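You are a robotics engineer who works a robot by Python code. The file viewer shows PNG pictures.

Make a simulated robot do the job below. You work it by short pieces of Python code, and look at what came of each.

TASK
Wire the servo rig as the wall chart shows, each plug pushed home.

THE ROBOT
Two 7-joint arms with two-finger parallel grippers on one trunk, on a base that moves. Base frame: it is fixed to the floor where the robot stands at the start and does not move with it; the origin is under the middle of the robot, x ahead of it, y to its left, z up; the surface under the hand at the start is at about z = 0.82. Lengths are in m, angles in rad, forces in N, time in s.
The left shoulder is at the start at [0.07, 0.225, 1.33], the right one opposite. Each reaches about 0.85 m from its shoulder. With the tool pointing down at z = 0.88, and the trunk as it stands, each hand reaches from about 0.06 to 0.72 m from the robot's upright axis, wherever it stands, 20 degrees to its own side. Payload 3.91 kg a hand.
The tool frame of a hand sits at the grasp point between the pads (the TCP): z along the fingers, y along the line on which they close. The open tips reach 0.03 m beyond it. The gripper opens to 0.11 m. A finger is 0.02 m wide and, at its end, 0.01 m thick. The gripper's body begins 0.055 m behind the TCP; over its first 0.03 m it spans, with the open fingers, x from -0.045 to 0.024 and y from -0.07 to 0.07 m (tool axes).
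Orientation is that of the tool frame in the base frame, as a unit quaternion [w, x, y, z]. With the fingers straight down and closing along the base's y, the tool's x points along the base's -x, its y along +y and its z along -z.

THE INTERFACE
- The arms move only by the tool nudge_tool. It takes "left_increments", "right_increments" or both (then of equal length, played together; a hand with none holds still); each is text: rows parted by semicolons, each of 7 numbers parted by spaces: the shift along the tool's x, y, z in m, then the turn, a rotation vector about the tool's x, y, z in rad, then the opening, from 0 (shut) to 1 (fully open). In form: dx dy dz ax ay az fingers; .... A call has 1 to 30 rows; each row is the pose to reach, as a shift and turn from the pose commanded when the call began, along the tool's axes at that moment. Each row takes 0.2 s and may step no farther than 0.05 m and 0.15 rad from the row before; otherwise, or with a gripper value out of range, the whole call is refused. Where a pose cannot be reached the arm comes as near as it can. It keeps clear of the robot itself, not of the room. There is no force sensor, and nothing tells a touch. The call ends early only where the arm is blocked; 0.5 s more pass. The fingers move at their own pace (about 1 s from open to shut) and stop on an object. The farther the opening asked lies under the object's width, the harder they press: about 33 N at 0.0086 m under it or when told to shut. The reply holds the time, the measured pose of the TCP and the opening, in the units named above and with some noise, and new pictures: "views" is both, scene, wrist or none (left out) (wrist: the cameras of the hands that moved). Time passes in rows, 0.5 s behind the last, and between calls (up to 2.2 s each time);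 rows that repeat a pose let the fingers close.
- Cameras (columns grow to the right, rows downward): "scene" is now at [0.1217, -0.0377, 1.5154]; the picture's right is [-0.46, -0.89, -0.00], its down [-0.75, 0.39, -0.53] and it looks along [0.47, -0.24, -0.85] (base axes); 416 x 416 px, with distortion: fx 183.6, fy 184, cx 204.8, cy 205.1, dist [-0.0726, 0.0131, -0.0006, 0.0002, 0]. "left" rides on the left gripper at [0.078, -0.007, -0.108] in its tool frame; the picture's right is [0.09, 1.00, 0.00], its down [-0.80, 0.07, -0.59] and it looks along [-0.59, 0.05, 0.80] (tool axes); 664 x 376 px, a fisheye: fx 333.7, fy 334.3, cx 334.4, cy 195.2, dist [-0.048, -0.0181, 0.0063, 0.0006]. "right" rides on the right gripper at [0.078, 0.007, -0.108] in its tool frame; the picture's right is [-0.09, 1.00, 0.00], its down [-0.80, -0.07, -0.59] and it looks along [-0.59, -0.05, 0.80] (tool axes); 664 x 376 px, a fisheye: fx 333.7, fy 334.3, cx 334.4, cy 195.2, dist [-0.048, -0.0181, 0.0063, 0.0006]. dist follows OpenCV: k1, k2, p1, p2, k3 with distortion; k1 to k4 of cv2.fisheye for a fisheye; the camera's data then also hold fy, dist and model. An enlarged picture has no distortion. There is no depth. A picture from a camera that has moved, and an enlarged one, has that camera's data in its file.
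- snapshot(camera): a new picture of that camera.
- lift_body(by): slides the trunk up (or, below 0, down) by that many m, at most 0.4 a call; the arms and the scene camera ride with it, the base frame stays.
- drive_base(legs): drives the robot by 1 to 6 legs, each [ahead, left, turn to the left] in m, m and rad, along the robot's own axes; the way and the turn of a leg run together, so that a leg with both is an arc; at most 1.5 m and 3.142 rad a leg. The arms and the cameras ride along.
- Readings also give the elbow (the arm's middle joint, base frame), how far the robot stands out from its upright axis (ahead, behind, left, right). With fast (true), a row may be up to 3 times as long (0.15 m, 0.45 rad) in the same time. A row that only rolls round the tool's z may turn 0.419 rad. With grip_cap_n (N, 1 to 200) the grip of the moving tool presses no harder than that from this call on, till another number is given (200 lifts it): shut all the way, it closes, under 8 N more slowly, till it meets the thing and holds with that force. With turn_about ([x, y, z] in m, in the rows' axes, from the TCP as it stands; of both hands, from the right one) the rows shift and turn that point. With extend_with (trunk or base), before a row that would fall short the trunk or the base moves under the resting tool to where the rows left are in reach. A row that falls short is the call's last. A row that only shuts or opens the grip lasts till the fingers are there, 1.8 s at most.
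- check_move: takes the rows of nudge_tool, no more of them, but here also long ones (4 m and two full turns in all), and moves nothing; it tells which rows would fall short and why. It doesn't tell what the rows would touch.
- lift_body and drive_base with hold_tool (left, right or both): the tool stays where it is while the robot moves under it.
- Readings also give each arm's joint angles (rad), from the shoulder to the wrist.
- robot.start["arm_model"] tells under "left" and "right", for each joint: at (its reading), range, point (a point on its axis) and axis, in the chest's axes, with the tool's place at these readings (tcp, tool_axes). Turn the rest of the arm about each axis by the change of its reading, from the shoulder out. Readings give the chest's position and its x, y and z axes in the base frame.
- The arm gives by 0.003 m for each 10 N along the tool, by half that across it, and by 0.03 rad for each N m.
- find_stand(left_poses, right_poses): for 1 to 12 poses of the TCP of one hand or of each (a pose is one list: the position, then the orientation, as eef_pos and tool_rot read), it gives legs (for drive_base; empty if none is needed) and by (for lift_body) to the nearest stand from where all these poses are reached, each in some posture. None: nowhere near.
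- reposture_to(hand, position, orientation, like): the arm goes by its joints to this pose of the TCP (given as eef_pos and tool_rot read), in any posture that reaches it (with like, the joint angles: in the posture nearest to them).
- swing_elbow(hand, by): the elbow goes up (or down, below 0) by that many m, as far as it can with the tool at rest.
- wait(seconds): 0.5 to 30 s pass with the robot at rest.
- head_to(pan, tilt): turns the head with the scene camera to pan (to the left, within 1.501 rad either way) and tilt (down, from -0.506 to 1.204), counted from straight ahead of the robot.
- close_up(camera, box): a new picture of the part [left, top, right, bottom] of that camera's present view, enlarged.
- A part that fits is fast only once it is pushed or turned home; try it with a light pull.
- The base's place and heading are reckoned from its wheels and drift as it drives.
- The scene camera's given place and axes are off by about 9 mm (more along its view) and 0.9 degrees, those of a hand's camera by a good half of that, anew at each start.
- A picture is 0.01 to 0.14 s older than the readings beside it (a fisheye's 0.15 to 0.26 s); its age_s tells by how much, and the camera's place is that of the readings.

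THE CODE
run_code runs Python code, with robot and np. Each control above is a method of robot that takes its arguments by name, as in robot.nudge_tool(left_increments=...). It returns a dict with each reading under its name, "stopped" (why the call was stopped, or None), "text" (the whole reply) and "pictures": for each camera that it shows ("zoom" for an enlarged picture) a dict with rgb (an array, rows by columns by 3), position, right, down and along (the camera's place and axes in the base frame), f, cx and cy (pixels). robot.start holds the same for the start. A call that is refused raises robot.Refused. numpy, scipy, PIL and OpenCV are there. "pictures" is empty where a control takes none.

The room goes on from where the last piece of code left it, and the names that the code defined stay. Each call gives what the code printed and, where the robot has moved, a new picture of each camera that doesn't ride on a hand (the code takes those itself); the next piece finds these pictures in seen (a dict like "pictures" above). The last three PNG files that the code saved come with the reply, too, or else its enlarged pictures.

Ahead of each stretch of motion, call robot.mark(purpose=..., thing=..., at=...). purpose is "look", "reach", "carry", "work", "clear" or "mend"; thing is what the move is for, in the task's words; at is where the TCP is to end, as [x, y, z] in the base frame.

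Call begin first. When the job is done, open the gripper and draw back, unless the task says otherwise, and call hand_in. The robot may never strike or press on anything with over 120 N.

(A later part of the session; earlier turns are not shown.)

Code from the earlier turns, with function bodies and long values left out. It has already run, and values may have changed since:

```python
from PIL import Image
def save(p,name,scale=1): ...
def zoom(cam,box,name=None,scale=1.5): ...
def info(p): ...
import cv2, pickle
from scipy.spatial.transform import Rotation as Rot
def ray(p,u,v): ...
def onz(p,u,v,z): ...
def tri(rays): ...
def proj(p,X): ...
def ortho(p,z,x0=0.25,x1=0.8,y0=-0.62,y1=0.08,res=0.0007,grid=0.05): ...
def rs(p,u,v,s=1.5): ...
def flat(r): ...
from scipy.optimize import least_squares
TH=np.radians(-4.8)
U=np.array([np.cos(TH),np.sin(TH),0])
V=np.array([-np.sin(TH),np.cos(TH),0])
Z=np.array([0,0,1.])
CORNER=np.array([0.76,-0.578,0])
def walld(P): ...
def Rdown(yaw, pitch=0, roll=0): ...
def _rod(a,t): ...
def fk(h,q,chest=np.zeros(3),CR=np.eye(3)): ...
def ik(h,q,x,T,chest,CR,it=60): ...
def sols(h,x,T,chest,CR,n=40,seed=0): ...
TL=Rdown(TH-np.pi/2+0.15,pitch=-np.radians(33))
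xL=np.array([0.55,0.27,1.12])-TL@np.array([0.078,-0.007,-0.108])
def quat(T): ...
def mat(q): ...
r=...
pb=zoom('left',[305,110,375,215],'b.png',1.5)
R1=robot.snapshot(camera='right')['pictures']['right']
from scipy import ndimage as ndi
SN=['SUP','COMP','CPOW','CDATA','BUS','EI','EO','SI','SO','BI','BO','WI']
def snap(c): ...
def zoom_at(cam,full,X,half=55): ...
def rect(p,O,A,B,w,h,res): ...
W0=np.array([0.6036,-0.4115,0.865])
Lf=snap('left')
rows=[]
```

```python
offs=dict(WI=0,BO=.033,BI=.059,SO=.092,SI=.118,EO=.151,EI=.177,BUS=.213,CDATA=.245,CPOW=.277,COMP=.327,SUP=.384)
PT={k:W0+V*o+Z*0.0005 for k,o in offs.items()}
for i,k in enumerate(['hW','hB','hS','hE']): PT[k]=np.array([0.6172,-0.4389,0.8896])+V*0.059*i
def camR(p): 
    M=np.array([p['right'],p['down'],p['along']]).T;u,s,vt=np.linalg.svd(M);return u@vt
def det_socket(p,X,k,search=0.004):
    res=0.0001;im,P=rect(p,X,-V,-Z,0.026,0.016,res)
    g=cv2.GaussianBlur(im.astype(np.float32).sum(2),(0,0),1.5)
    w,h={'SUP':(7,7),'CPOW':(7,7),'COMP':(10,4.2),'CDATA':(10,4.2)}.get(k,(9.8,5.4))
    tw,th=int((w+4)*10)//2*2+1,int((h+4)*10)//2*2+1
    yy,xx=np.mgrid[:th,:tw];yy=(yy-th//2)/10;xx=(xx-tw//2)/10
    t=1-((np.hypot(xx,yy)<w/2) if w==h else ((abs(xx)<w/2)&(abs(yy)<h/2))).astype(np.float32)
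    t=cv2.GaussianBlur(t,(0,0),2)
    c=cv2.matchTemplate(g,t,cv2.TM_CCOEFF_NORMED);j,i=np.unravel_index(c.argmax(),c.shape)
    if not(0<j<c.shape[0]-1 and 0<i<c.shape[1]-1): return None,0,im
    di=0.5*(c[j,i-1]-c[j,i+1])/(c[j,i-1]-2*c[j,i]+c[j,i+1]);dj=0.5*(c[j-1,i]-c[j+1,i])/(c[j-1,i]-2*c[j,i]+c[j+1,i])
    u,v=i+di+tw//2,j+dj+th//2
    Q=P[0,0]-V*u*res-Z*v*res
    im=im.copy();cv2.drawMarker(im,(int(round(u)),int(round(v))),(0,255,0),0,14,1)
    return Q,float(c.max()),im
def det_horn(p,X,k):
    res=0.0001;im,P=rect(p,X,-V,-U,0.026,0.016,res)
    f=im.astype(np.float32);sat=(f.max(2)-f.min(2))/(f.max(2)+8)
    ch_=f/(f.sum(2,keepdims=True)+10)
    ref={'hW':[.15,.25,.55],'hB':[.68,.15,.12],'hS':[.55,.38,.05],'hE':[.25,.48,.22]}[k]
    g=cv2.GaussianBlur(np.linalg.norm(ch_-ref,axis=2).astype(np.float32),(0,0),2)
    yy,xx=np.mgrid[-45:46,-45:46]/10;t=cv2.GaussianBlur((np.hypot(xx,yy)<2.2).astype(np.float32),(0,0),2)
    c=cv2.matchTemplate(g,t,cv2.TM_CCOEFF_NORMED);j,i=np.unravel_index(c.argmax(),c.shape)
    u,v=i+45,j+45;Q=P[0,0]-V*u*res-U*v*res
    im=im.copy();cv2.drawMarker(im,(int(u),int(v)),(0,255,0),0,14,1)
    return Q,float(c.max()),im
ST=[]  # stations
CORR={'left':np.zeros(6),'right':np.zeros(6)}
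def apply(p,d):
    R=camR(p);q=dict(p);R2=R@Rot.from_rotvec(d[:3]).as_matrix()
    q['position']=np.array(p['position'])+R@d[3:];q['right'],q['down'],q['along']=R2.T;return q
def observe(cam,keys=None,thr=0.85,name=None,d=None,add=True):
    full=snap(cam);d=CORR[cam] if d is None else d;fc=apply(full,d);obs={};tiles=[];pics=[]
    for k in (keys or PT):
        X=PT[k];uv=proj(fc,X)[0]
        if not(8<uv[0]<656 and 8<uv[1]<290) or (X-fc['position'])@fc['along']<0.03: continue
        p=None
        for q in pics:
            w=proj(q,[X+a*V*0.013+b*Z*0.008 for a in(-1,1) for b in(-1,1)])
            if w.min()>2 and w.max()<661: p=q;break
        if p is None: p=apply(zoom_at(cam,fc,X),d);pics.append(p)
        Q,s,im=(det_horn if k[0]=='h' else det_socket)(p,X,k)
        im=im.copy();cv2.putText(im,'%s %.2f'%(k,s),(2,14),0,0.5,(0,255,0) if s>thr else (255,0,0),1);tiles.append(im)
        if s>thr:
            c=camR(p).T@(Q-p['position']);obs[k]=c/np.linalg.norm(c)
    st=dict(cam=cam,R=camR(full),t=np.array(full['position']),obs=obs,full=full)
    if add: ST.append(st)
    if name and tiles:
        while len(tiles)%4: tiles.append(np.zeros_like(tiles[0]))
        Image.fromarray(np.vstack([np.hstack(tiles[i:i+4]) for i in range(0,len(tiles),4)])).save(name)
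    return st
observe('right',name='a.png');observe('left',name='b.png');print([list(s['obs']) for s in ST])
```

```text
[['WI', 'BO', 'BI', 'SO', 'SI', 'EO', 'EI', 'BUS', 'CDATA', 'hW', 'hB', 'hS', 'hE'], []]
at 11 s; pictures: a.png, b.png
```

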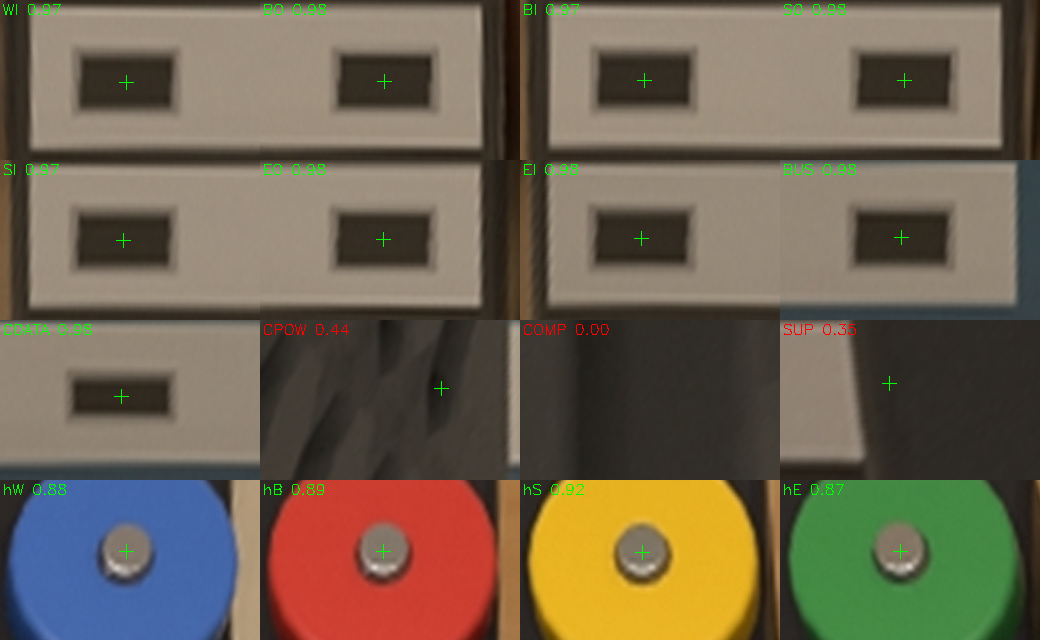

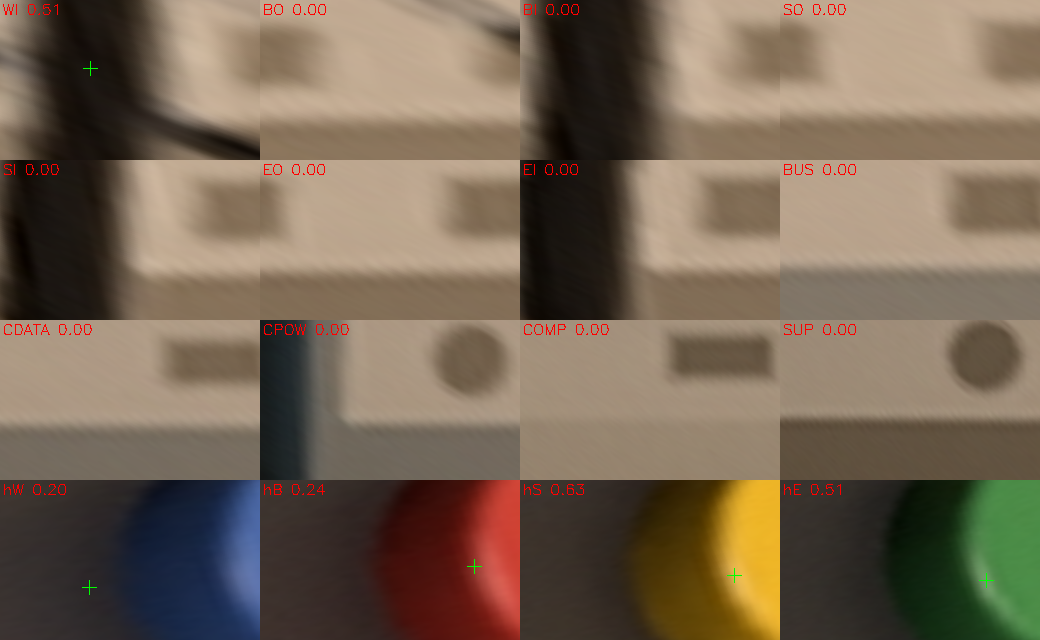

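```python
clk=dict(COMP=(720,77),CPOW=(621,256),CDATA=(568,352),BUS=(518,441),EI=(471,527),EO=(439,585),SI=(402,658),hE=(517,714),hS=(447,818),hB=(388,906),hW=(338,981))
def f(d):
    q=apply(pb,d);return np.r_[np.concatenate([(proj(q,PT[k])[0]-((np.array(v)+.5)/1.5-.5)) for k,v in clk.items()]),d[:3]/0.01,d[3:]/0.004]
s=least_squares(f,np.zeros(6));print(s.x,s.fun)
CORR['left']=s.x;ST.pop()
observe('left',name='b.png',thr=0.75);print(list(ST[-1]['obs']))
```

```text
[ 0.0003  0.0046  0.0044 -0.0007 -0.0068 -0.0035] [-0.2058 -1.1995 -0.0373 -0.2117 -0.5857  1.3698  0.7932  0.44    0.1159  1.6129  0.5468  1.15    0.9862 -3.2361 -0.6998 -0.5495 -0.3776 -0.104  -0.183
  0.1587 -0.3418  0.5865  0.0327  0.4599  0.4442 -0.171  -1.697  -0.8642]
['WI', 'BI', 'SO', 'SI', 'EO', 'EI', 'BUS', 'CDATA', 'CPOW', 'COMP', 'SUP', 'hW', 'hB', 'hS', 'hE']
at 11 s; pictures: b.png
```

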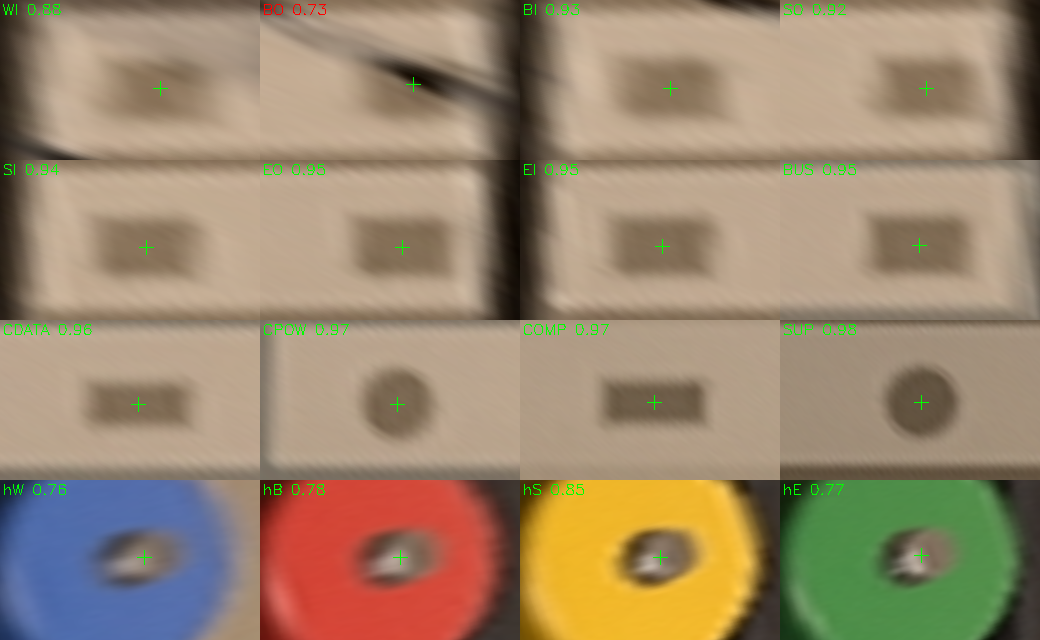

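```python
rd=r
ch=np.array(rd['chest position']);CR=np.array(rd['chest axes']).T
xt=np.array([0.545,-0.095,0.96]);Tt=Rdown(TH+np.pi/2)
qs=np.array(rd['right_joint angles'])
qt,e,P=ik('right',np.array([0.3,0.15,0.1,1.5,0,-1.8,-1.4]),xt,Tt,ch,CR);print(qt,e)
for s in np.linspace(0,1,11):
    x,T,P,A=fk('right',qs+(qt-qs)*s,ch,CR)
    print(round(s,1),np.round(x,2),'wall: elbow %.3f tcp %.3f back %.3f'%(walld(P[3]),walld(x),(CORNER-x-T[:,2]*0.03)@U))
robot.mark(purpose='reach',thing='left plug of the blue DATA lead',at=xt.tolist())
rd=robot.reposture_to(hand='right',position=xt.tolist(),orientation=quat(Tt),like=qt.tolist());print(rd['text'])
save(snap('right'),'a.png',1.5);save(snap('left'),'b.png',1.5)
```

```text
[ 0.2354 -0.018  -0.0072  1.6901 -0.0427 -1.9254 -1.4367] 2.3380899966016033e-06
0.0 [ 0.36 -0.34  1.18] wall: elbow 0.232 tcp 0.208 back 0.421
0.1 [ 0.43 -0.32  1.15] wall: elbow 0.180 tcp 0.230 back 0.338
0.2 [ 0.51 -0.3   1.14] wall: elbow 0.143 tcp 0.258 back 0.259
0.3 [ 0.57 -0.28  1.15] wall: elbow 0.122 tcp 0.282 back 0.191
0.4 [ 0.62 -0.27  1.15] wall: elbow 0.121 tcp 0.292 back 0.140
0.5 [ 0.65 -0.28  1.15] wall: elbow 0.138 tcp 0.291 back 0.109
0.6 [ 0.66 -0.28  1.13] wall: elbow 0.172 tcp 0.286 back 0.099
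0.7 [ 0.65 -0.28  1.09] wall: elbow 0.222 tcp 0.292 back 0.109
0.8 [ 0.63 -0.25  1.04] wall: elbow 0.284 tcp 0.320 back 0.141
0.9 [ 0.59 -0.18  0.99] wall: elbow 0.355 tcp 0.379 back 0.190
1.0 [ 0.54 -0.09  0.96] wall: elbow 0.429 tcp 0.463 back 0.255
time: 17.9
left_eef_pos: [0.5667, 0.1446, 1.071]
left_tool_rot: [0.207, 0.656, 0.7, -0.192]
left_finger_gap: 0.1103
left_joint angles: [1.477, 0.642, -1.539, 1.621, -1.045, 0.204, 1.075]
left_elbow: [0.3658, 0.5047, 1.3035]
right_eef_pos: [0.5451, -0.0949, 0.9595]
right_tool_rot: [-0.001, -0.678, 0.735, -0.002]
right_finger_gap: 0.1099
right_joint angles: [0.227, -0.016, -0.012, 1.71, -0.042, -1.934, -1.436]
right_elbow: [0.1974, -0.1022, 1.0449]
trunk travel left (down, up): [-0.825, 0.115]
robot x, y, heading: [0.0418, 0.1207, 0.001]
stands out: [0.596, 0.265, 0.456, 0.316]
chest position: [0.0481, 0.1185, 1.3288]
chest axes: [[1.0, -0.001, -0.0043], [0.001, 1.0, -0.0002], [0.0043, 0.0002, 1.0]]
head pan, tilt: [-0.599, 0.949]
at 18 s; pictures: scene, a.png, b.png
```

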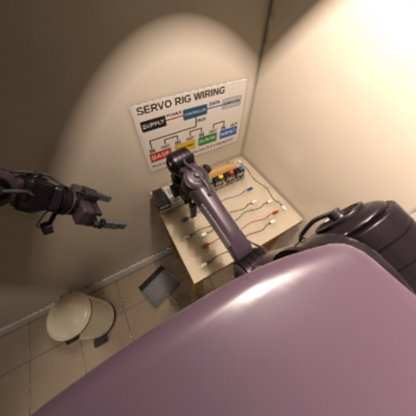

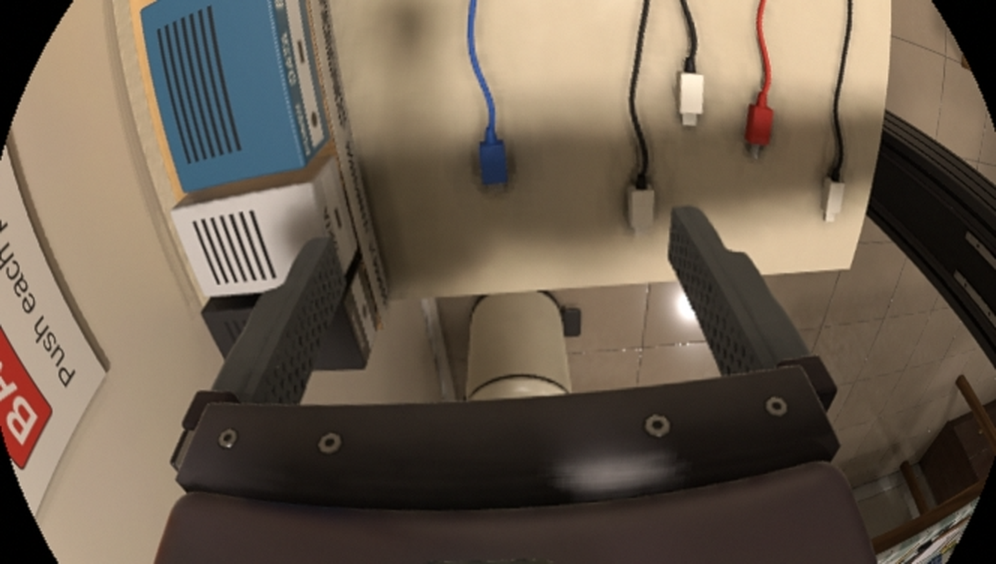

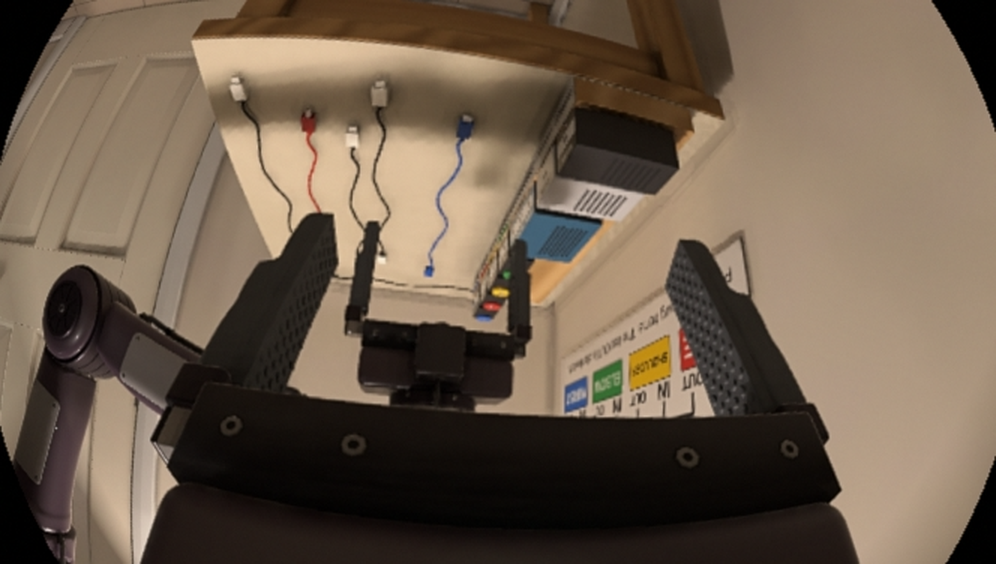

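```python
PL=dict(bluL=[0.557,-0.082,0.824],k3L=[0.4815,-0.0433,0.824],k2L=[0.4508,-0.1073,0.824],redL=[0.407,-0.0874,0.824],k1L=[0.3454,-0.0346,0.824])
Rf=snap('right');Lf=snap('left')
Z2={}
def crop(p,X,half,scale):
    u,v=proj(p,X)[0];M=np.array([[scale,0,half*scale-u*scale],[0,scale,half*scale-v*scale]])
    return cv2.warpAffine(p['rgb'],M,(int(2*half*scale),)*2,flags=cv2.INTER_CUBIC),(u-half,v-half,scale)
t=[]
for k in PL:
    Z2[k]=(zoom_at('right',Rf,PL[k]),zoom_at('left',apply(Lf,CORR['left']),PL[k]))
Image.fromarray(np.vstack([np.hstack([crop(Z2[k][0],PL[k],170,1)[0] for k in ['bluL','k2L','redL']]),np.hstack([crop(apply(Z2[k][1],CORR['left']),PL[k],113.4,1.5)[0] for k in ['bluL','k2L','redL']])])).save('a.png')
stR=observe('right',name='b.png',thr=0.8);print(list(stR['obs']))
stL=observe('left',thr=0.75,keys=['SUP','COMP','CPOW','CDATA','BUS','EI','EO','hW','hB','hS']);print(list(stL['obs']))
pf=zoom('left',[225,135,365,245],'c.png');info(pf)
```

```text
[]
['SUP', 'COMP', 'CPOW', 'CDATA', 'BUS', 'EI', 'EO', 'hW', 'hB', 'hS']
{'position': [0.5513, 0.2692, 1.1212], 'right': [0.9892, 0.1398, -0.0439], 'down': [0.0904, -0.3465, 0.9337], 'along': [0.1154, -0.9276, -0.3554], 'f': 1510.4, 'cx': 523.5, 'cy': 357.2, 'age_s': 0.179} (664, 664, 3)
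at 18 s; pictures: a.png, b.png, c.png
```

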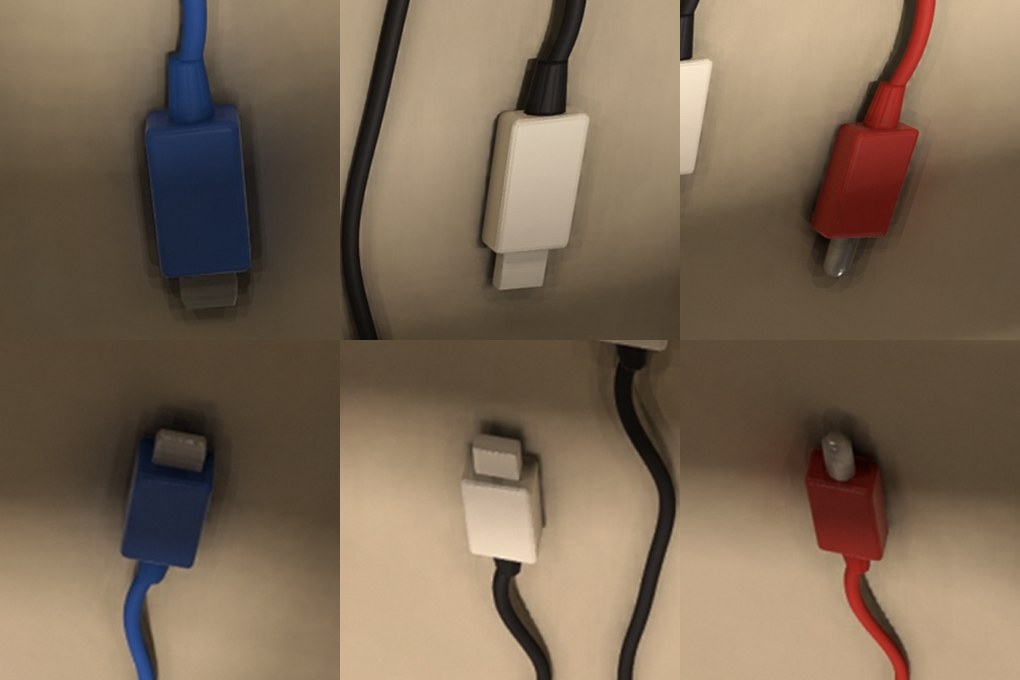

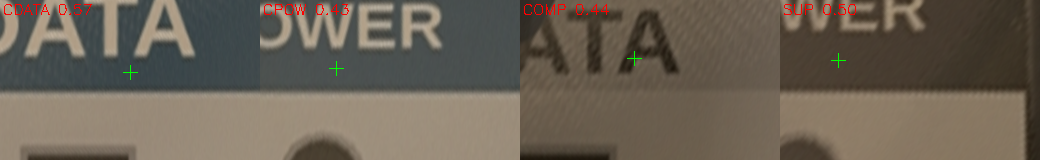

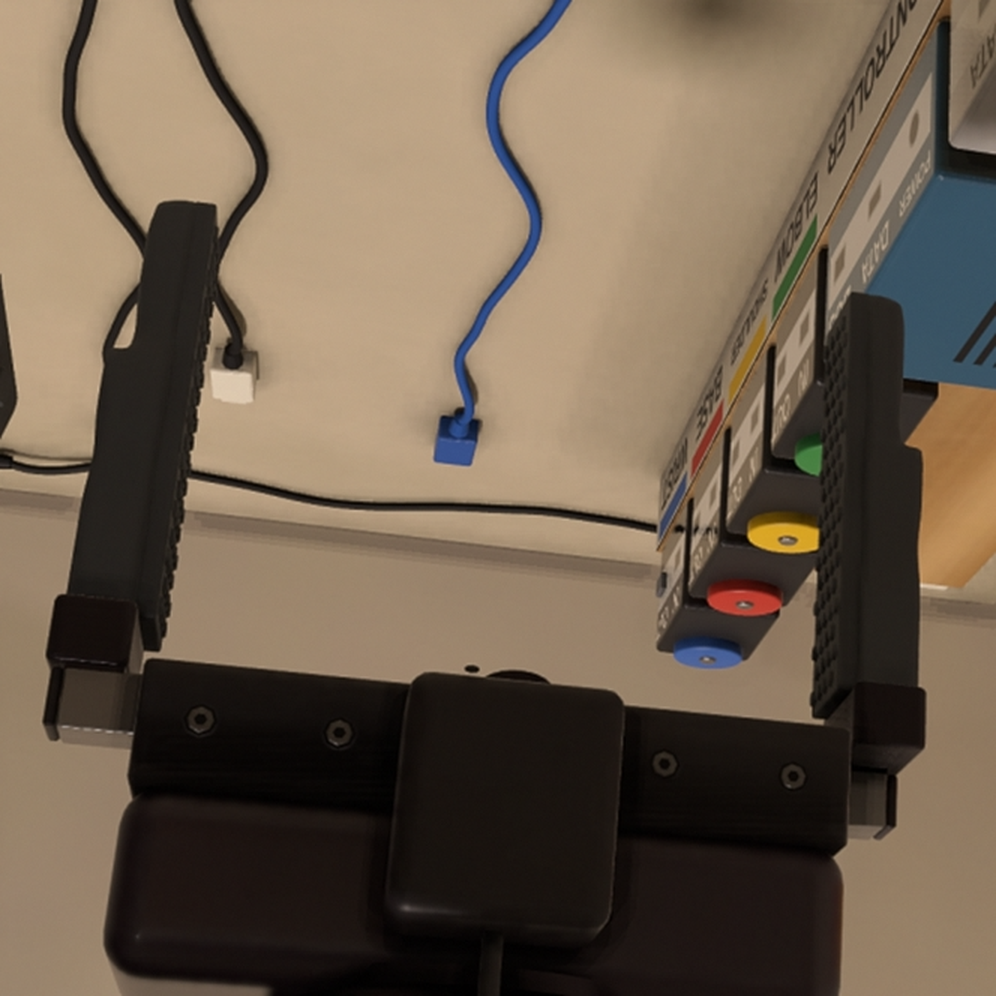

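```python
from scipy.optimize import minimize
import itertools
DIM=dict(k=dict(L=.022,W=.013,H=.009,TL=.007,TW=.009,TH=.0045,r=.0007),
         b=dict(L=.022,W=.013,H=.009,TL=.007,TW=.009,TH=.0035,r=.0007),
         r=dict(L=.022,W=.013,H=.010,TL=.0095,TW=.0055,TH=.0055,r=.0007))
def PR(yaw,pitch=0,roll=0): return Rot.from_euler('ZYX',[yaw,pitch,roll]).as_matrix()
def hitbox(o,P,lo,hi):
    d=P-o;d=np.where(abs(d)<1e-12,1e-12,d);t1=(lo-o)/d;t2=(hi-o)/d
    tn=np.minimum(t1,t2).max(1);tf=np.maximum(t1,t2).min(1);return (tn<tf)&(tn<1)&(tf>0)
def model_pts(kind,c,D=None,bottom=False,tip=True,step=0.001):
    # plug frame: origin centre of the body's front face, +x to the tip; c camera place in that frame
    D=D or DIM[kind];out=[]
    boxes=[(np.array([-D['L'],-D['W']/2,-D['H']/2]),np.array([0,D['W']/2,D['H']/2]),D['r'],'body')]
    tb=(np.array([-0.002,-D['TW']/2,-D['TH']/2]),np.array([D['TL'],D['TW']/2,D['TH']/2]),0.0002,'tip')
    if tip and kind!='r': boxes.append(tb)
    for lo,hi,r,nm in boxes:
        for ax in range(3):
            a,b=[i for i in range(3) if i!=ax]
            for sa,sb in itertools.product((-1,1),(-1,1)):
                na=np.eye(3)[a]*sa;nb=np.eye(3)[b]*sb;e=np.eye(3)[ax]
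                m=(lo+hi)/2+na*((hi-lo)[a]/2-r)+nb*((hi-lo)[b]/2-r)
                v=c-m;fa=v@na>0;fb=v@nb>0
                if not(fa or fb): continue
                if nm=='body' and not bottom and (na[2]<0 or nb[2]<0): continue
                if fa and fb: n=(na+nb)/np.sqrt(2);w=0.5
                else:
                    n=np.cross(e,v);n/=np.linalg.norm(n);n*=np.sign(n@(na+nb));w=1
                h=(hi-lo)[ax]/2-r-0.0004
                for s in np.linspace(-h,h,max(2,int(2*h/step)+1)): out.append((m+n*r+e*s,e,w*(1.5 if nm=='tip' else 1),nm=='tip'))
    if tip and kind=='r':
        R_=D['TW']/2;m=np.array([D['TL']-R_,0,0]);v=c-m;v/=np.linalg.norm(v);e=np.array([1.,0,0]);n=np.cross(e,v);n/=np.linalg.norm(n);g=np.cross(v,n)
        g*=np.sign(g[0])
        for s in np.arange(0.0005,D['TL']-R_,step*.7):
            for sg in(-1,1): out.append((e*s+n*sg*R_,e,1.5,True))
        for a in np.linspace(0,np.pi,11)[1:-1]: out.append((m+R_*(np.cos(a)*n+np.sin(a)*g),-np.sin(a)*n+np.cos(a)*g,1.5,True))
    P=np.array([o[0] for o in out]);E=np.array([o[1] for o in out]);Wt=np.array([o[2] for o in out]);T=np.array([o[3] for o in out])
    lo,hi=boxes[0][:2]
    hid=(T&hitbox(c,P,lo-0.0001,hi+0.0001))|(~T&hitbox(c,P,tb[0]-.0002,tb[1]+.0002))|hitbox(c,P,np.array([-D['L']-0.009,-0.003,-0.003]),np.array([-D['L']-0.0002,0.003,0.003]))
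    return P[~hid],E[~hid],Wt[~hid],T[~hid]
def grads(p,sig):
    key='_g%.1f'%sig
    if key not in p:
        f=np.log(cv2.GaussianBlur(p['rgb'].astype(np.float32),(0,0),sig)+20)
        p[key]=(cv2.Sobel(f,cv2.CV_32F,1,0,ksize=3)/8*sig,cv2.Sobel(f,cv2.CV_32F,0,1,ksize=3)/8*sig)
    return p[key]
def escore(p,Pw,Ew,Wt,sig,sat=0.08):
    uv=proj(p,Pw);t=proj(p,Pw+Ew*0.0005)-uv;t/=np.linalg.norm(t,axis=1)[:,None]+1e-9
    gx,gy=grads(p,sig);co=[uv[:,1],uv[:,0]]
    g=np.stack([ndi.map_coordinates(gx[...,i],co,order=1)*-t[:,1]+ndi.map_coordinates(gy[...,i],co,order=1)*t[:,0] for i in range(3)],1)
    m=np.linalg.norm(g,axis=1)/1.7
    return (Wt*m/(m+sat)).sum()
def plug_pts(p,kind,X,R,D=None,occ=None,**kw):
    P,E,Wt,T=model_pts(kind,R.T@(p['position']-X),D,**kw)
    if occ is not None:
        k=~occ(p,P@R.T+X);P,E,Wt,T=P[k],E[k],Wt[k],T[k]
    return P,E,Wt,T
def fit_plug(pics,kind,x0,free=(0,1,3),search=0.005,occ=None,sigs=(3,1.5),ysearch=(-.1,0,.1),**kw):
    # x: X(3) of front-face centre, yaw,pitch,roll
    x=np.array(x0,float);sc=np.array([.001]*3+[.05]*3);free=list(free)
    def setup(x): return [plug_pts(p,kind,x[:3],PR(*x[3:]),occ=occ,**kw) for p in pics]
    def S(x,M,sig):
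        R=PR(*x[3:]);return sum(escore(p,m[0]@R.T+x[:3],m[1]@R.T,m[2],sig) for p,m in zip(pics,M))
    M=setup(x)
    if search:
        best=(-1,x);g=np.arange(-search,search+1e-9,0.0007)
        for dy in ysearch:
            for a in g:
                for b in g:
                    y=x.copy();y[free[0]]+=a;y[free[1]]+=b;y[3]+=dy;s=S(y,M,sigs[0])
                    if s>best[0]: best=(s,y)
        x=best[1]
    for sig in sigs:
        M=setup(x)
        def f(z):
            y=x.copy();y[free]+=z*sc[free];return -S(y,M,sig)
        n=len(free);o=minimize(f,np.zeros(n),method='Nelder-Mead',options=dict(initial_simplex=np.vstack([np.zeros(n),np.eye(n)*0.3]),xatol=0.01,fatol=0.005,maxfev=900))
        x[free]+=o.x*sc[free]
    return x,-o.fun/sum(m[2].sum() for m in M)
def overlay(p,kind,x,size=330,span=0.045,extra=None,occ=None,centre=None,**kw):
    R=PR(*x[3:]);C=x[:3]+R@np.array([-0.008,0,0]) if centre is None else centre
    pxm=np.linalg.norm(proj(p,C+np.array(p['right'])*0.001)[0]-proj(p,C)[0])*1000
    half=span*pxm/2;sc=size/2/half;u,v=proj(p,C)[0]
    im=cv2.warpAffine(p['rgb'],np.array([[sc,0,size/2-u*sc],[0,sc,size/2-v*sc]]),(size,size),flags=cv2.INTER_CUBIC)
    im=(255*(im/255.)**0.75).astype(np.uint8)
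    P=plug_pts(p,kind,x[:3],R,occ=occ,**kw)[0]@R.T+x[:3]
    for Q,col in [(P,(0,255,0))]+([(extra,(255,0,255))] if extra is not None else []):
        for a,b in (proj(p,Q)-[u,v])*sc+size/2: cv2.circle(im,(int(a*16),int(b*16)),14,col,-1,cv2.LINE_AA,4)
    return im
def grid(tiles,n,name):
    tiles=list(tiles)
    while len(tiles)%n: tiles.append(np.zeros_like(tiles[0]))
    Image.fromarray(np.vstack([np.hstack(tiles[i:i+n]) for i in range(0,len(tiles),n)])).save(name)
ZT=0.8185
tl=[];FIT={}
for k in PL:
    kind=k[0];H=DIM[kind]['H']
    x0=np.r_[np.array(PL[k][:2])+V[:2]*0.011,ZT+H/2,TH+np.pi/2,0,0]
    for j,p in enumerate([Z2[k][0],apply(Z2[k][1],CORR['left'])]):
        x,s=fit_plug([p],kind,x0,search=0.007);FIT[k,j]=(x,p);print(k,j,x,round(s,2));tl.append(overlay(p,kind,x,size=260,span=0.04))
grid(tl,4,'a.png')
```

```text
bluL 0 [ 0.5545 -0.0674  0.823   1.4842  0.      0.    ] 0.43
bluL 1 [ 0.5571 -0.0697  0.823   1.4998  0.      0.    ] 0.57
k3L 0 [ 0.4775 -0.0294  0.823   1.4987  0.      0.    ] 0.42
k3L 1 [ 0.4803 -0.0328  0.823   1.4979  0.      0.    ] 0.53
k2L 0 [ 0.4478 -0.0939  0.823   1.461   0.      0.    ] 0.53
k2L 1 [ 0.4505 -0.0966  0.823   1.4689  0.      0.    ] 0.51
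redL 0 [ 0.4052 -0.0739  0.8235  1.4677  0.      0.    ] 0.5
redL 1 [ 0.4082 -0.0755  0.8235  1.4481  0.      0.    ] 0.64
k1L 0 [ 0.3424 -0.0242  0.823   1.5216  0.      0.    ] 0.45
k1L 1 [ 0.3453 -0.0267  0.823   1.5162  0.      0.    ] 0.62
at 18 s; pictures: a.png
```

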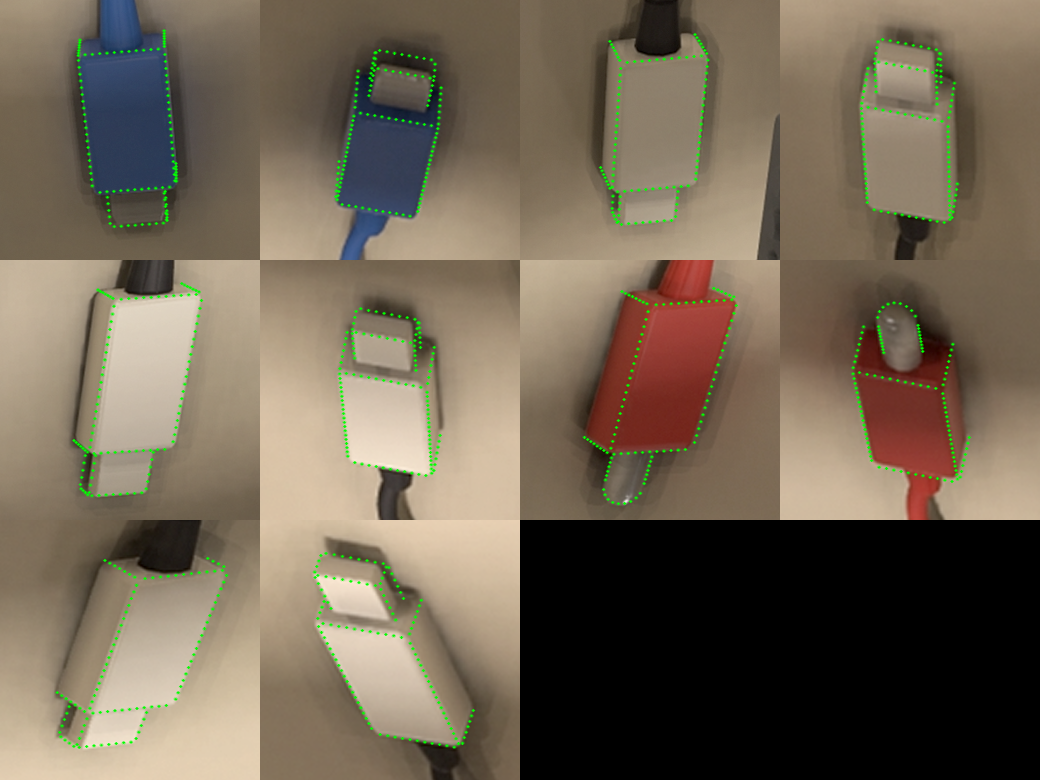

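```python
ST.remove(stR) if False else None
ST[:]=[s for s in ST if s is not stR]
stR=observe('right',name='b.png',thr=0.8,d=np.r_[0,0,0,camR(Rf).T@np.array([0.003,-0.0035,0])]);print(list(stR['obs']))
for k in PL:
    for j,st in enumerate([stR,stL]):
        x,p=FIT[k,j];C=x[:3]+PR(*x[3:])@np.array([-0.011,0,DIM[k[0]]['H']/2])
        c=camR(p).T@(C-p['position']);st['obs'][k]=c/np.linalg.norm(c);PT[k]=C
def BA(verbose=True,last=None):
    sts=[s for s in ST if s['obs']];keys=sorted({k for s in sts for k in s['obs']});ki={k:i for i,k in enumerate(keys)}
    n=len(sts);m=len(keys)
    z0=np.r_[CORR['right'],CORR['left'],np.concatenate([s.get('e',np.zeros(6)) for s in sts]),np.concatenate([PT[k] for k in keys])]
    pre=[([ki[k] for k in s['obs']],np.array(list(s['obs'].values())),np.array([(0.0012 if k[0]=='h' else 0.0004 if k in SN else 0.001) for k in s['obs']])) for s in sts]
    si=[ki[k] for k in SN if k in ki]
    def res(z,det=False):
        D={'right':z[:6],'left':z[6:12]};E=z[12:12+6*n].reshape(n,6);P=z[12+6*n:].reshape(m,3);out=[]
        for s,e,(ix,ob,sg) in zip(sts,E,pre):
            d=D[s['cam']]+e;R=s['R']@Rot.from_rotvec(d[:3]).as_matrix();t=s['t']+s['R']@d[3:]
            c=(P[ix]-t)@R;dist=np.linalg.norm(c,axis=1);c/=dist[:,None]
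            out.append(((c-ob)/sg[:,None]).ravel())
            if det: print(s['cam'],s['t'],'e',np.round(e*1000,1),'res mm',{k:round(float(v),2) for k,v in zip(s['obs'],np.linalg.norm(c-ob,axis=1)*dist*1000)})
        out+= [z[:3]/.008,z[3:6]/.004,z[6:9]/.008,z[9:12]/.004,(E[:,:3]/0.001).ravel(),(E[:,3:]/0.0003).ravel()]
        S=P[si];out.append((S[:,2]-S[:,2].mean())/0.0001)
        Sc=S[:,:2]-S[:,:2].mean(0);nn=np.linalg.svd(Sc)[2][1];nn*=np.sign(nn[0]);out.append(Sc@nn/0.0001)
        kk=[ki[k] for k in keys if k[0]=='k']
        if kk: out.append((P[kk,2]-P[kk,2].mean())/0.0002)
        return np.concatenate(out)
    o=least_squares(res,z0,loss='soft_l1',f_scale=2,x_scale=0.001);z=o.x
    CORR['right']=z[:6].copy();CORR['left']=z[6:12].copy()
    for s,e in zip(sts,z[12:12+6*n].reshape(n,6)): s['e']=e.copy()
    for k,P in zip(keys,z[12+6*n:].reshape(m,3)): PT[k]=P.copy()
    if verbose:
        res(z,True);print('cost',o.cost,'corr',CORR);
        C=np.linalg.inv(o.jac.T@o.jac);print('sd right mount',np.sqrt(np.diag(C))[:6])
BA()
for k,v in PT.items(): print(k,v)
```

```text
['CDATA', 'CPOW', 'COMP', 'SUP']
right [ 0.283  -0.3298  1.2889] e [-0.   0.  -0.3  0.   0.  -0. ] res mm {'WI': 0.08, 'BO': 0.02, 'BI': 0.03, 'SO': 0.05, 'SI': 0.04, 'EO': 0.1, 'EI': 0.05, 'BUS': 0.03, 'CDATA': 0.13, 'hW': 0.02, 'hB': 0.06, 'hS': 0.04, 'hE': 0.03}
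left [0.5528 0.267  1.1209] e [ 1.  -0.  -0.3 -0.1 -0.1 -0. ] res mm {'WI': 0.35, 'BI': 0.02, 'SO': 0.11, 'SI': 0.05, 'EO': 0.08, 'EI': 0.03, 'BUS': 0.02, 'CDATA': 0.0, 'CPOW': 0.02, 'COMP': 0.05, 'SUP': 0.05, 'hW': 0.16, 'hB': 0.15, 'hS': 0.11, 'hE': 0.04}
left [0.5513 0.2692 1.1212] e [-1.   0.   0.3  0.1  0.1  0. ] res mm {'SUP': 0.06, 'COMP': 0.11, 'CPOW': 0.04, 'CDATA': 0.07, 'BUS': 0.05, 'EI': 0.03, 'EO': 0.16, 'hW': 0.12, 'hB': 0.06, 'hS': 0.05, 'bluL': 0.04, 'k3L': 0.12, 'k2L': 0.11, 'redL': 0.12, 'k1L': 0.17}
right [ 0.5335 -0.1713  1.0678] e [ 0.  -0.   0.4 -0.  -0.  -0. ] res mm {'CDATA': 0.02, 'CPOW': 0.0, 'COMP': 0.03, 'SUP': 0.01, 'bluL': 0.01, 'k3L': 0.05, 'k2L': 0.02, 'redL': 0.04, 'k1L': 0.1}
cost 6.0549535917205946 corr {'left': array([-0.0039, -0.0002,  0.0016, -0.0027, -0.0041, -0.0005]), 'right': array([-0.0009, -0.0011,  0.0011, -0.    , -0.0013, -0.006 ])}
sd right mount [0.004  0.0042 0.0043 0.0021 0.0024 0.003 ]
WI [ 0.5981 -0.4111  0.8713]
BO [ 0.6009 -0.3782  0.8713]
BI [ 0.6032 -0.3523  0.8713]
SO [ 0.606  -0.3195  0.8713]
SI [ 0.6082 -0.2936  0.8713]
EO [ 0.6111 -0.2607  0.8713]
EI [ 0.6133 -0.2348  0.8713]
BUS [ 0.6164 -0.199   0.8713]
CDATA [ 0.6191 -0.1673  0.8713]
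CPOW [ 0.6218 -0.1356  0.8713]
COMP [ 0.6261 -0.086   0.8713]
SUP [ 0.6309 -0.0305  0.8713]
hW [ 0.6121 -0.4383  0.8958]
hB [ 0.6172 -0.3795  0.8957]
hS [ 0.6222 -0.3209  0.8956]
hE [ 0.6273 -0.2622  0.8956]
bluL [ 0.5529 -0.0835  0.8335]
k3L [ 0.4769 -0.046   0.834 ]
k2L [ 0.4468 -0.1097  0.834 ]
redL [ 0.4043 -0.0895  0.8343]
k1L [ 0.3431 -0.0404  0.8339]
at 18 s; pictures: b.png
```

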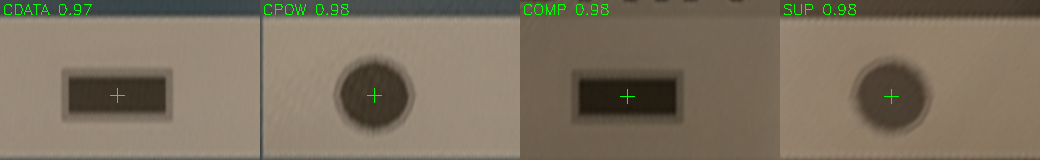

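```python
f1=zoom('right',[175,140,255,220]);f2=zoom('right',[425,125,505,205])
f3=zoom('left',[193,105,303,215]);f4=zoom('left',[292,115,402,225])
def gam(im,g=0.55): return (255*(im/255.)**g).astype(np.uint8)
Image.fromarray(np.hstack([gam(f1['rgb']),gam(f2['rgb'])])).save('a.png')
Image.fromarray(np.hstack([gam(f3['rgb']),gam(f4['rgb'])])).save('b.png')
Tm=mat(rd['right_tool_rot']);xm=np.array(rd['right_eef_pos'])
print('mount given',Tm.T@(Rf['position']-xm),'\n',Tm.T@camR(Rf))
Tm0=mat(r['right_tool_rot']);print('mount given',Tm0.T@(R1['position']-np.array(r['right_eef_pos'])),'\n',Tm0.T@camR(R1))
```

```text
mount given [ 0.0775  0.0052 -0.108 ] 
 [[-0.0865 -0.8006 -0.5929]
 [ 0.9962 -0.0705 -0.0502]
 [-0.0016 -0.595   0.8037]]
mount given [ 0.078   0.0076 -0.11  ] 
 [[-0.0903 -0.7998 -0.5934]
 [ 0.9959 -0.0735 -0.0524]
 [-0.0017 -0.5957  0.8032]]
at 18 s; pictures: a.png, b.png
```

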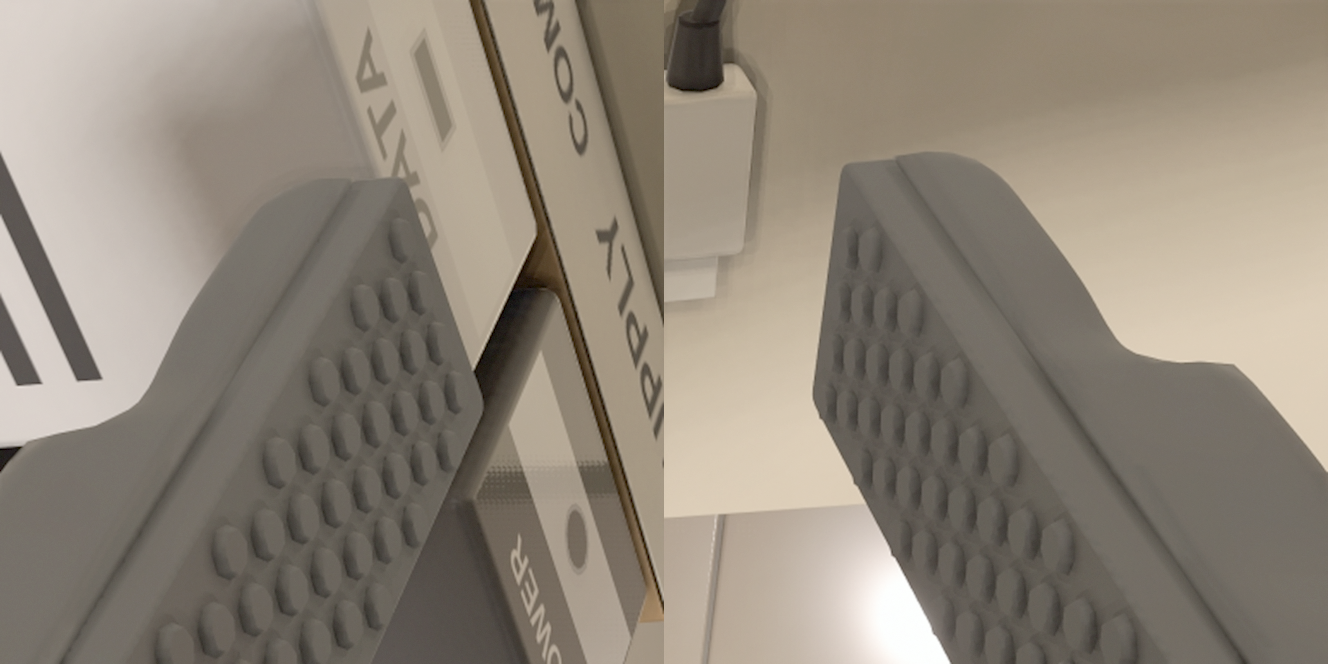

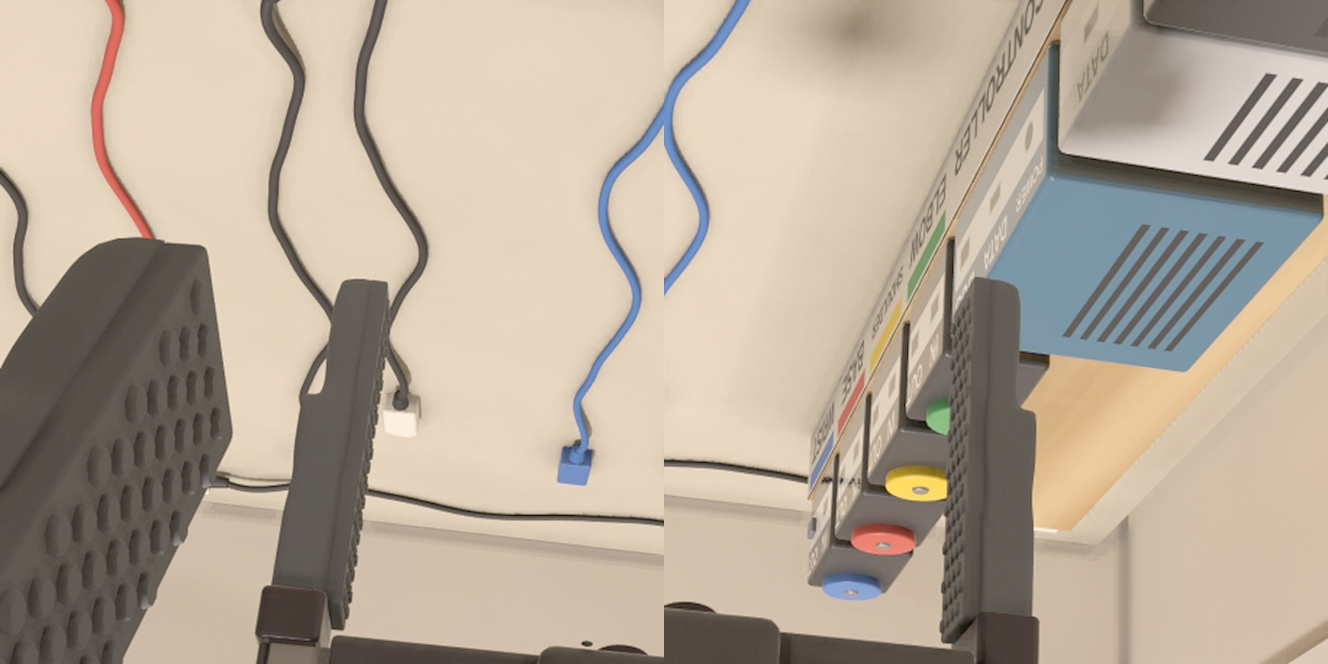

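```python
a,b=ST[1],stL
for k in ['SUP','COMP','BUS','EO','hW']:
    print(k,(b['obs'][k]-a['obs'][k])*1000, 'pred from given', ((lambda s:(lambda c:c/np.linalg.norm(c))(s['R'].T@(PT[k]-s['t'])))(b)-(lambda s:(lambda c:c/np.linalg.norm(c))(s['R'].T@(PT[k]-s['t'])))(a))*1000)
for i in range(3):
    x=robot.snapshot(camera='right');print(x['pictures']['right']['position'],x['pictures']['right']['along'],[k for k in x])
def tool_ray(p,u,v):
    o,d=ray(p,u,v);return MR@camR(p).T@d
MR=Tm.T@camR(Rf);MT=np.array([0.078,0.007,-0.108])
for p,u,v in [(f1,405,177),(f1,484,408),(f2,843-664,164),(f2,812-664,400)]:
    d=tool_ray(p,u,v);print(MT+d*(0.03-MT[2])/d[2])
```

```text
SUP [-0.5836  1.0686  0.4207] pred from given [0.2387 3.9483 1.2629]
COMP [-0.5718  0.9146  0.2686] pred from given [0.1575 3.3426 0.8031]
BUS [-0.503  -0.1721 -0.0088] pred from given [-0.0253  2.4662  0.3067]
EO [-0.4128 -0.4042 -0.0306] pred from given [-0.1279  2.1433  0.1633]
hW [-0.3327 -0.8267  0.0339] pred from given [-0.4331  1.4727 -0.0953]
[ 0.5335 -0.1713  1.0678] [ 0.0988  0.5834 -0.8062] ['stopped', 'text', 'taken', 'pictures']
[ 0.5335 -0.1713  1.0678] [ 0.0988  0.5834 -0.8062] ['stopped', 'text', 'taken', 'pictures']
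[ 0.5335 -0.1713  1.0678] [ 0.0988  0.5834 -0.8062] ['stopped', 'text', 'taken', 'pictures']
[ 0.0042 -0.0555  0.03  ]
[-0.0153 -0.0555  0.03  ]
[0.0052 0.0559 0.03  ]
[-0.0141  0.0561  0.03  ]
at 18 s; pictures: none, as the robot has not moved
```

```python
def cray(p,u,v):
    c=camR(p).T@ray(p,u,v)[1];return c/np.linalg.norm(c)
MR=Rot.from_matrix([Tm.T@camR(Rf),Tm0.T@camR(R1)]).mean().as_matrix();print(MR)
FC=[(1,-1,cray(f1,405,177)),(-1,-1,cray(f1,484,408)),(1,1,cray(f2,843-664,164)),(-1,1,cray(f2,812-664,400))]
stR['obs']['fA']=FC[1][2];stR['obs']['fB']=FC[3][2]
stL['obs']['fA']=cray(f4,975-664,279);stL['obs']['fB']=cray(f3,386,282)
PT['fA']=xm+Tm@[-.01,-.0555,.03];PT['fB']=xm+Tm@[-.01,.0555,.03]
FP=np.array([0.0,0.0097,0.0556])
def BA(verbose=True):
    global FP
    sts=[s for s in ST if s['obs']];keys=sorted({k for s in sts for k in s['obs']});ki={k:i for i,k in enumerate(keys)}
    n=len(sts);m=len(keys);iR=[i for i,s in enumerate(sts) if s is stR][0]
    z0=np.r_[CORR['right'],CORR['left'],np.concatenate([s.get('e',np.zeros(6)) for s in sts]),np.concatenate([PT[k] for k in keys]),FP]
    pre=[([ki[k] for k in s['obs']],np.array(list(s['obs'].values())),np.array([(0.0012 if k[0]=='h' else 0.0004 if k in SN else 0.001) for k in s['obs']])) for s in sts]
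    si=[ki[k] for k in SN if k in ki]
    def res(z,det=False):
        D={'right':z[:6],'left':z[6:12]};E=z[12:12+6*n].reshape(n,6);P=z[12+6*n:-3].reshape(m,3);out=[];fp=z[-3:]
        Rm=MR@Rot.from_rotvec(z[:3]).as_matrix();tm=MT+MR@z[3:6]
        fc=np.array([[fp[0]+a*fp[1],b*fp[2],0.03] for a,b,_ in FC]);fcc=(fc-tm)@Rm
        out.append(((fcc/np.linalg.norm(fcc,axis=1)[:,None]-np.array([f[2] for f in FC]))/0.001).ravel());out.append((fp-[0,0.0097,0.0556])/[0.003,0.0005,0.0003])
        for i,(s,e,(ix,ob,sg)) in enumerate(zip(sts,E,pre)):
            d=D[s['cam']]+e;R=s['R']@Rot.from_rotvec(d[:3]).as_matrix();t=s['t']+s['R']@d[3:]
            c=(P[ix]-t)@R;dist=np.linalg.norm(c,axis=1);c/=dist[:,None]
            out.append(((c-ob)/sg[:,None]).ravel())
            if i==iR: out.append(((P[[ki['fA'],ki['fB']]]-t)@R-fcc[[1,3]]).ravel()/0.0001)
            if det: print(s['cam'],s['t'],'e',np.round(e*1000,1),'max res mm',np.round((np.linalg.norm(c-ob,axis=1)*dist*1000).max(),2),len(ix))
        out+= [z[:3]/.006,z[3:6]/.004,z[6:9]/.006,z[9:12]/.004,(E[:,:3]/0.002).ravel(),(E[:,3:]/0.001).ravel()]
        S=P[si];out.append((S[:,2]-S[:,2].mean())/0.0001)
        Sc=S[:,:2]-S[:,:2].mean(0);nn=np.linalg.svd(Sc)[2][1];nn*=np.sign(nn[0]);out.append(Sc@nn/0.0001)
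        kk=[ki[k] for k in keys if k[0]=='k']
        if kk: out.append((P[kk,2]-P[kk,2].mean())/0.0002)
        return np.concatenate(out)
    o=least_squares(res,z0,loss='soft_l1',f_scale=2,x_scale=0.001);z=o.x
    CORR['right']=z[:6].copy();CORR['left']=z[6:12].copy();FP=z[-3:].copy()
    for s,e in zip(sts,z[12:12+6*n].reshape(n,6)): s['e']=e.copy()
    for k,P in zip(keys,z[12+6*n:-3].reshape(m,3)): PT[k]=P.copy()
    if verbose:
        res(z,True);print('cost',o.cost,'corr',CORR,'FP',FP);
        C=np.linalg.inv(o.jac.T@o.jac);print('sd right mount',np.sqrt(np.diag(C))[:6])
BA()
for k,v in PT.items(): print(k,v)
def tool_of(p):
    # p: picture with corrected camera pose -> tool pose in the same frame
    Rm=MR@Rot.from_rotvec(CORR['right'][:3]).as_matrix();tm=MT+MR@CORR['right'][3:]
    T=camR(p)@Rm.T;return p['position']-T@tm,T
print(tool_of(apply(Rf,CORR['right']+stR['e'])),xm)
```

```text
[[-0.0884 -0.8002 -0.5931]
 [ 0.9961 -0.072  -0.0513]
 [-0.0016 -0.5954  0.8035]]
right [ 0.283  -0.3298  1.2889] e [-0.  -0.2 -1.8  0.1  0.   0. ] max res mm 0.14 13
left [0.5528 0.267  1.1209] e [ 1.   0.  -0.2 -0.2 -0.2 -0.1] max res mm 0.33 15
left [0.5513 0.2692 1.1212] e [-1.3 -0.4  0.4  0.2 -0.1  0.1] max res mm 0.47 17
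right [ 0.5335 -0.1713  1.0678] e [-0.1 -0.2  1.  -0.1 -0.  -0.4] max res mm 0.04 11
cost 7.231163328954238 corr {'left': array([-0.0021, -0.0031,  0.0026, -0.0008, -0.0075, -0.0005]), 'right': array([ 0.0014, -0.0019,  0.0058, -0.0003, -0.0035, -0.0023])} FP [-0.0004  0.0097  0.0556]
sd right mount [0.0033 0.0029 0.0012 0.0005 0.0014 0.001 ]
WI [ 0.5974 -0.4118  0.8661]
BO [ 0.6004 -0.3789  0.8661]
BI [ 0.6027 -0.353   0.8661]
SO [ 0.6057 -0.3202  0.866 ]
SI [ 0.608  -0.2943  0.8661]
EO [ 0.611  -0.2614  0.866 ]
EI [ 0.6133 -0.2355  0.8661]
BUS [ 0.6165 -0.1996  0.8661]
CDATA [ 0.6194 -0.1679  0.8661]
CPOW [ 0.6223 -0.1361  0.8661]
COMP [ 0.6267 -0.0863  0.8661]
SUP [ 0.6318 -0.0307  0.8661]
hW [ 0.6114 -0.4391  0.8906]
hB [ 0.6166 -0.3803  0.8905]
hS [ 0.6219 -0.3217  0.8904]
hE [ 0.6272 -0.2629  0.8904]
bluL [ 0.5532 -0.0835  0.8282]
k3L [ 0.477  -0.0454  0.8289]
k2L [ 0.4464 -0.1092  0.8289]
redL [ 0.4039 -0.0888  0.8292]
k1L [ 0.3426 -0.0391  0.8289]
fA [ 0.6031 -0.0894  0.9298]
fB [ 0.4922 -0.0805  0.9297]
(array([ 0.5468, -0.0949,  0.9598]), array([[-0.0796, -0.9968,  0.0008],
       [-0.9968,  0.0796, -0.0046],
       [ 0.0045, -0.0012, -1.    ]])) [ 0.5451 -0.0949  0.9595]
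at 18 s; pictures: none, as the robot has not moved
```

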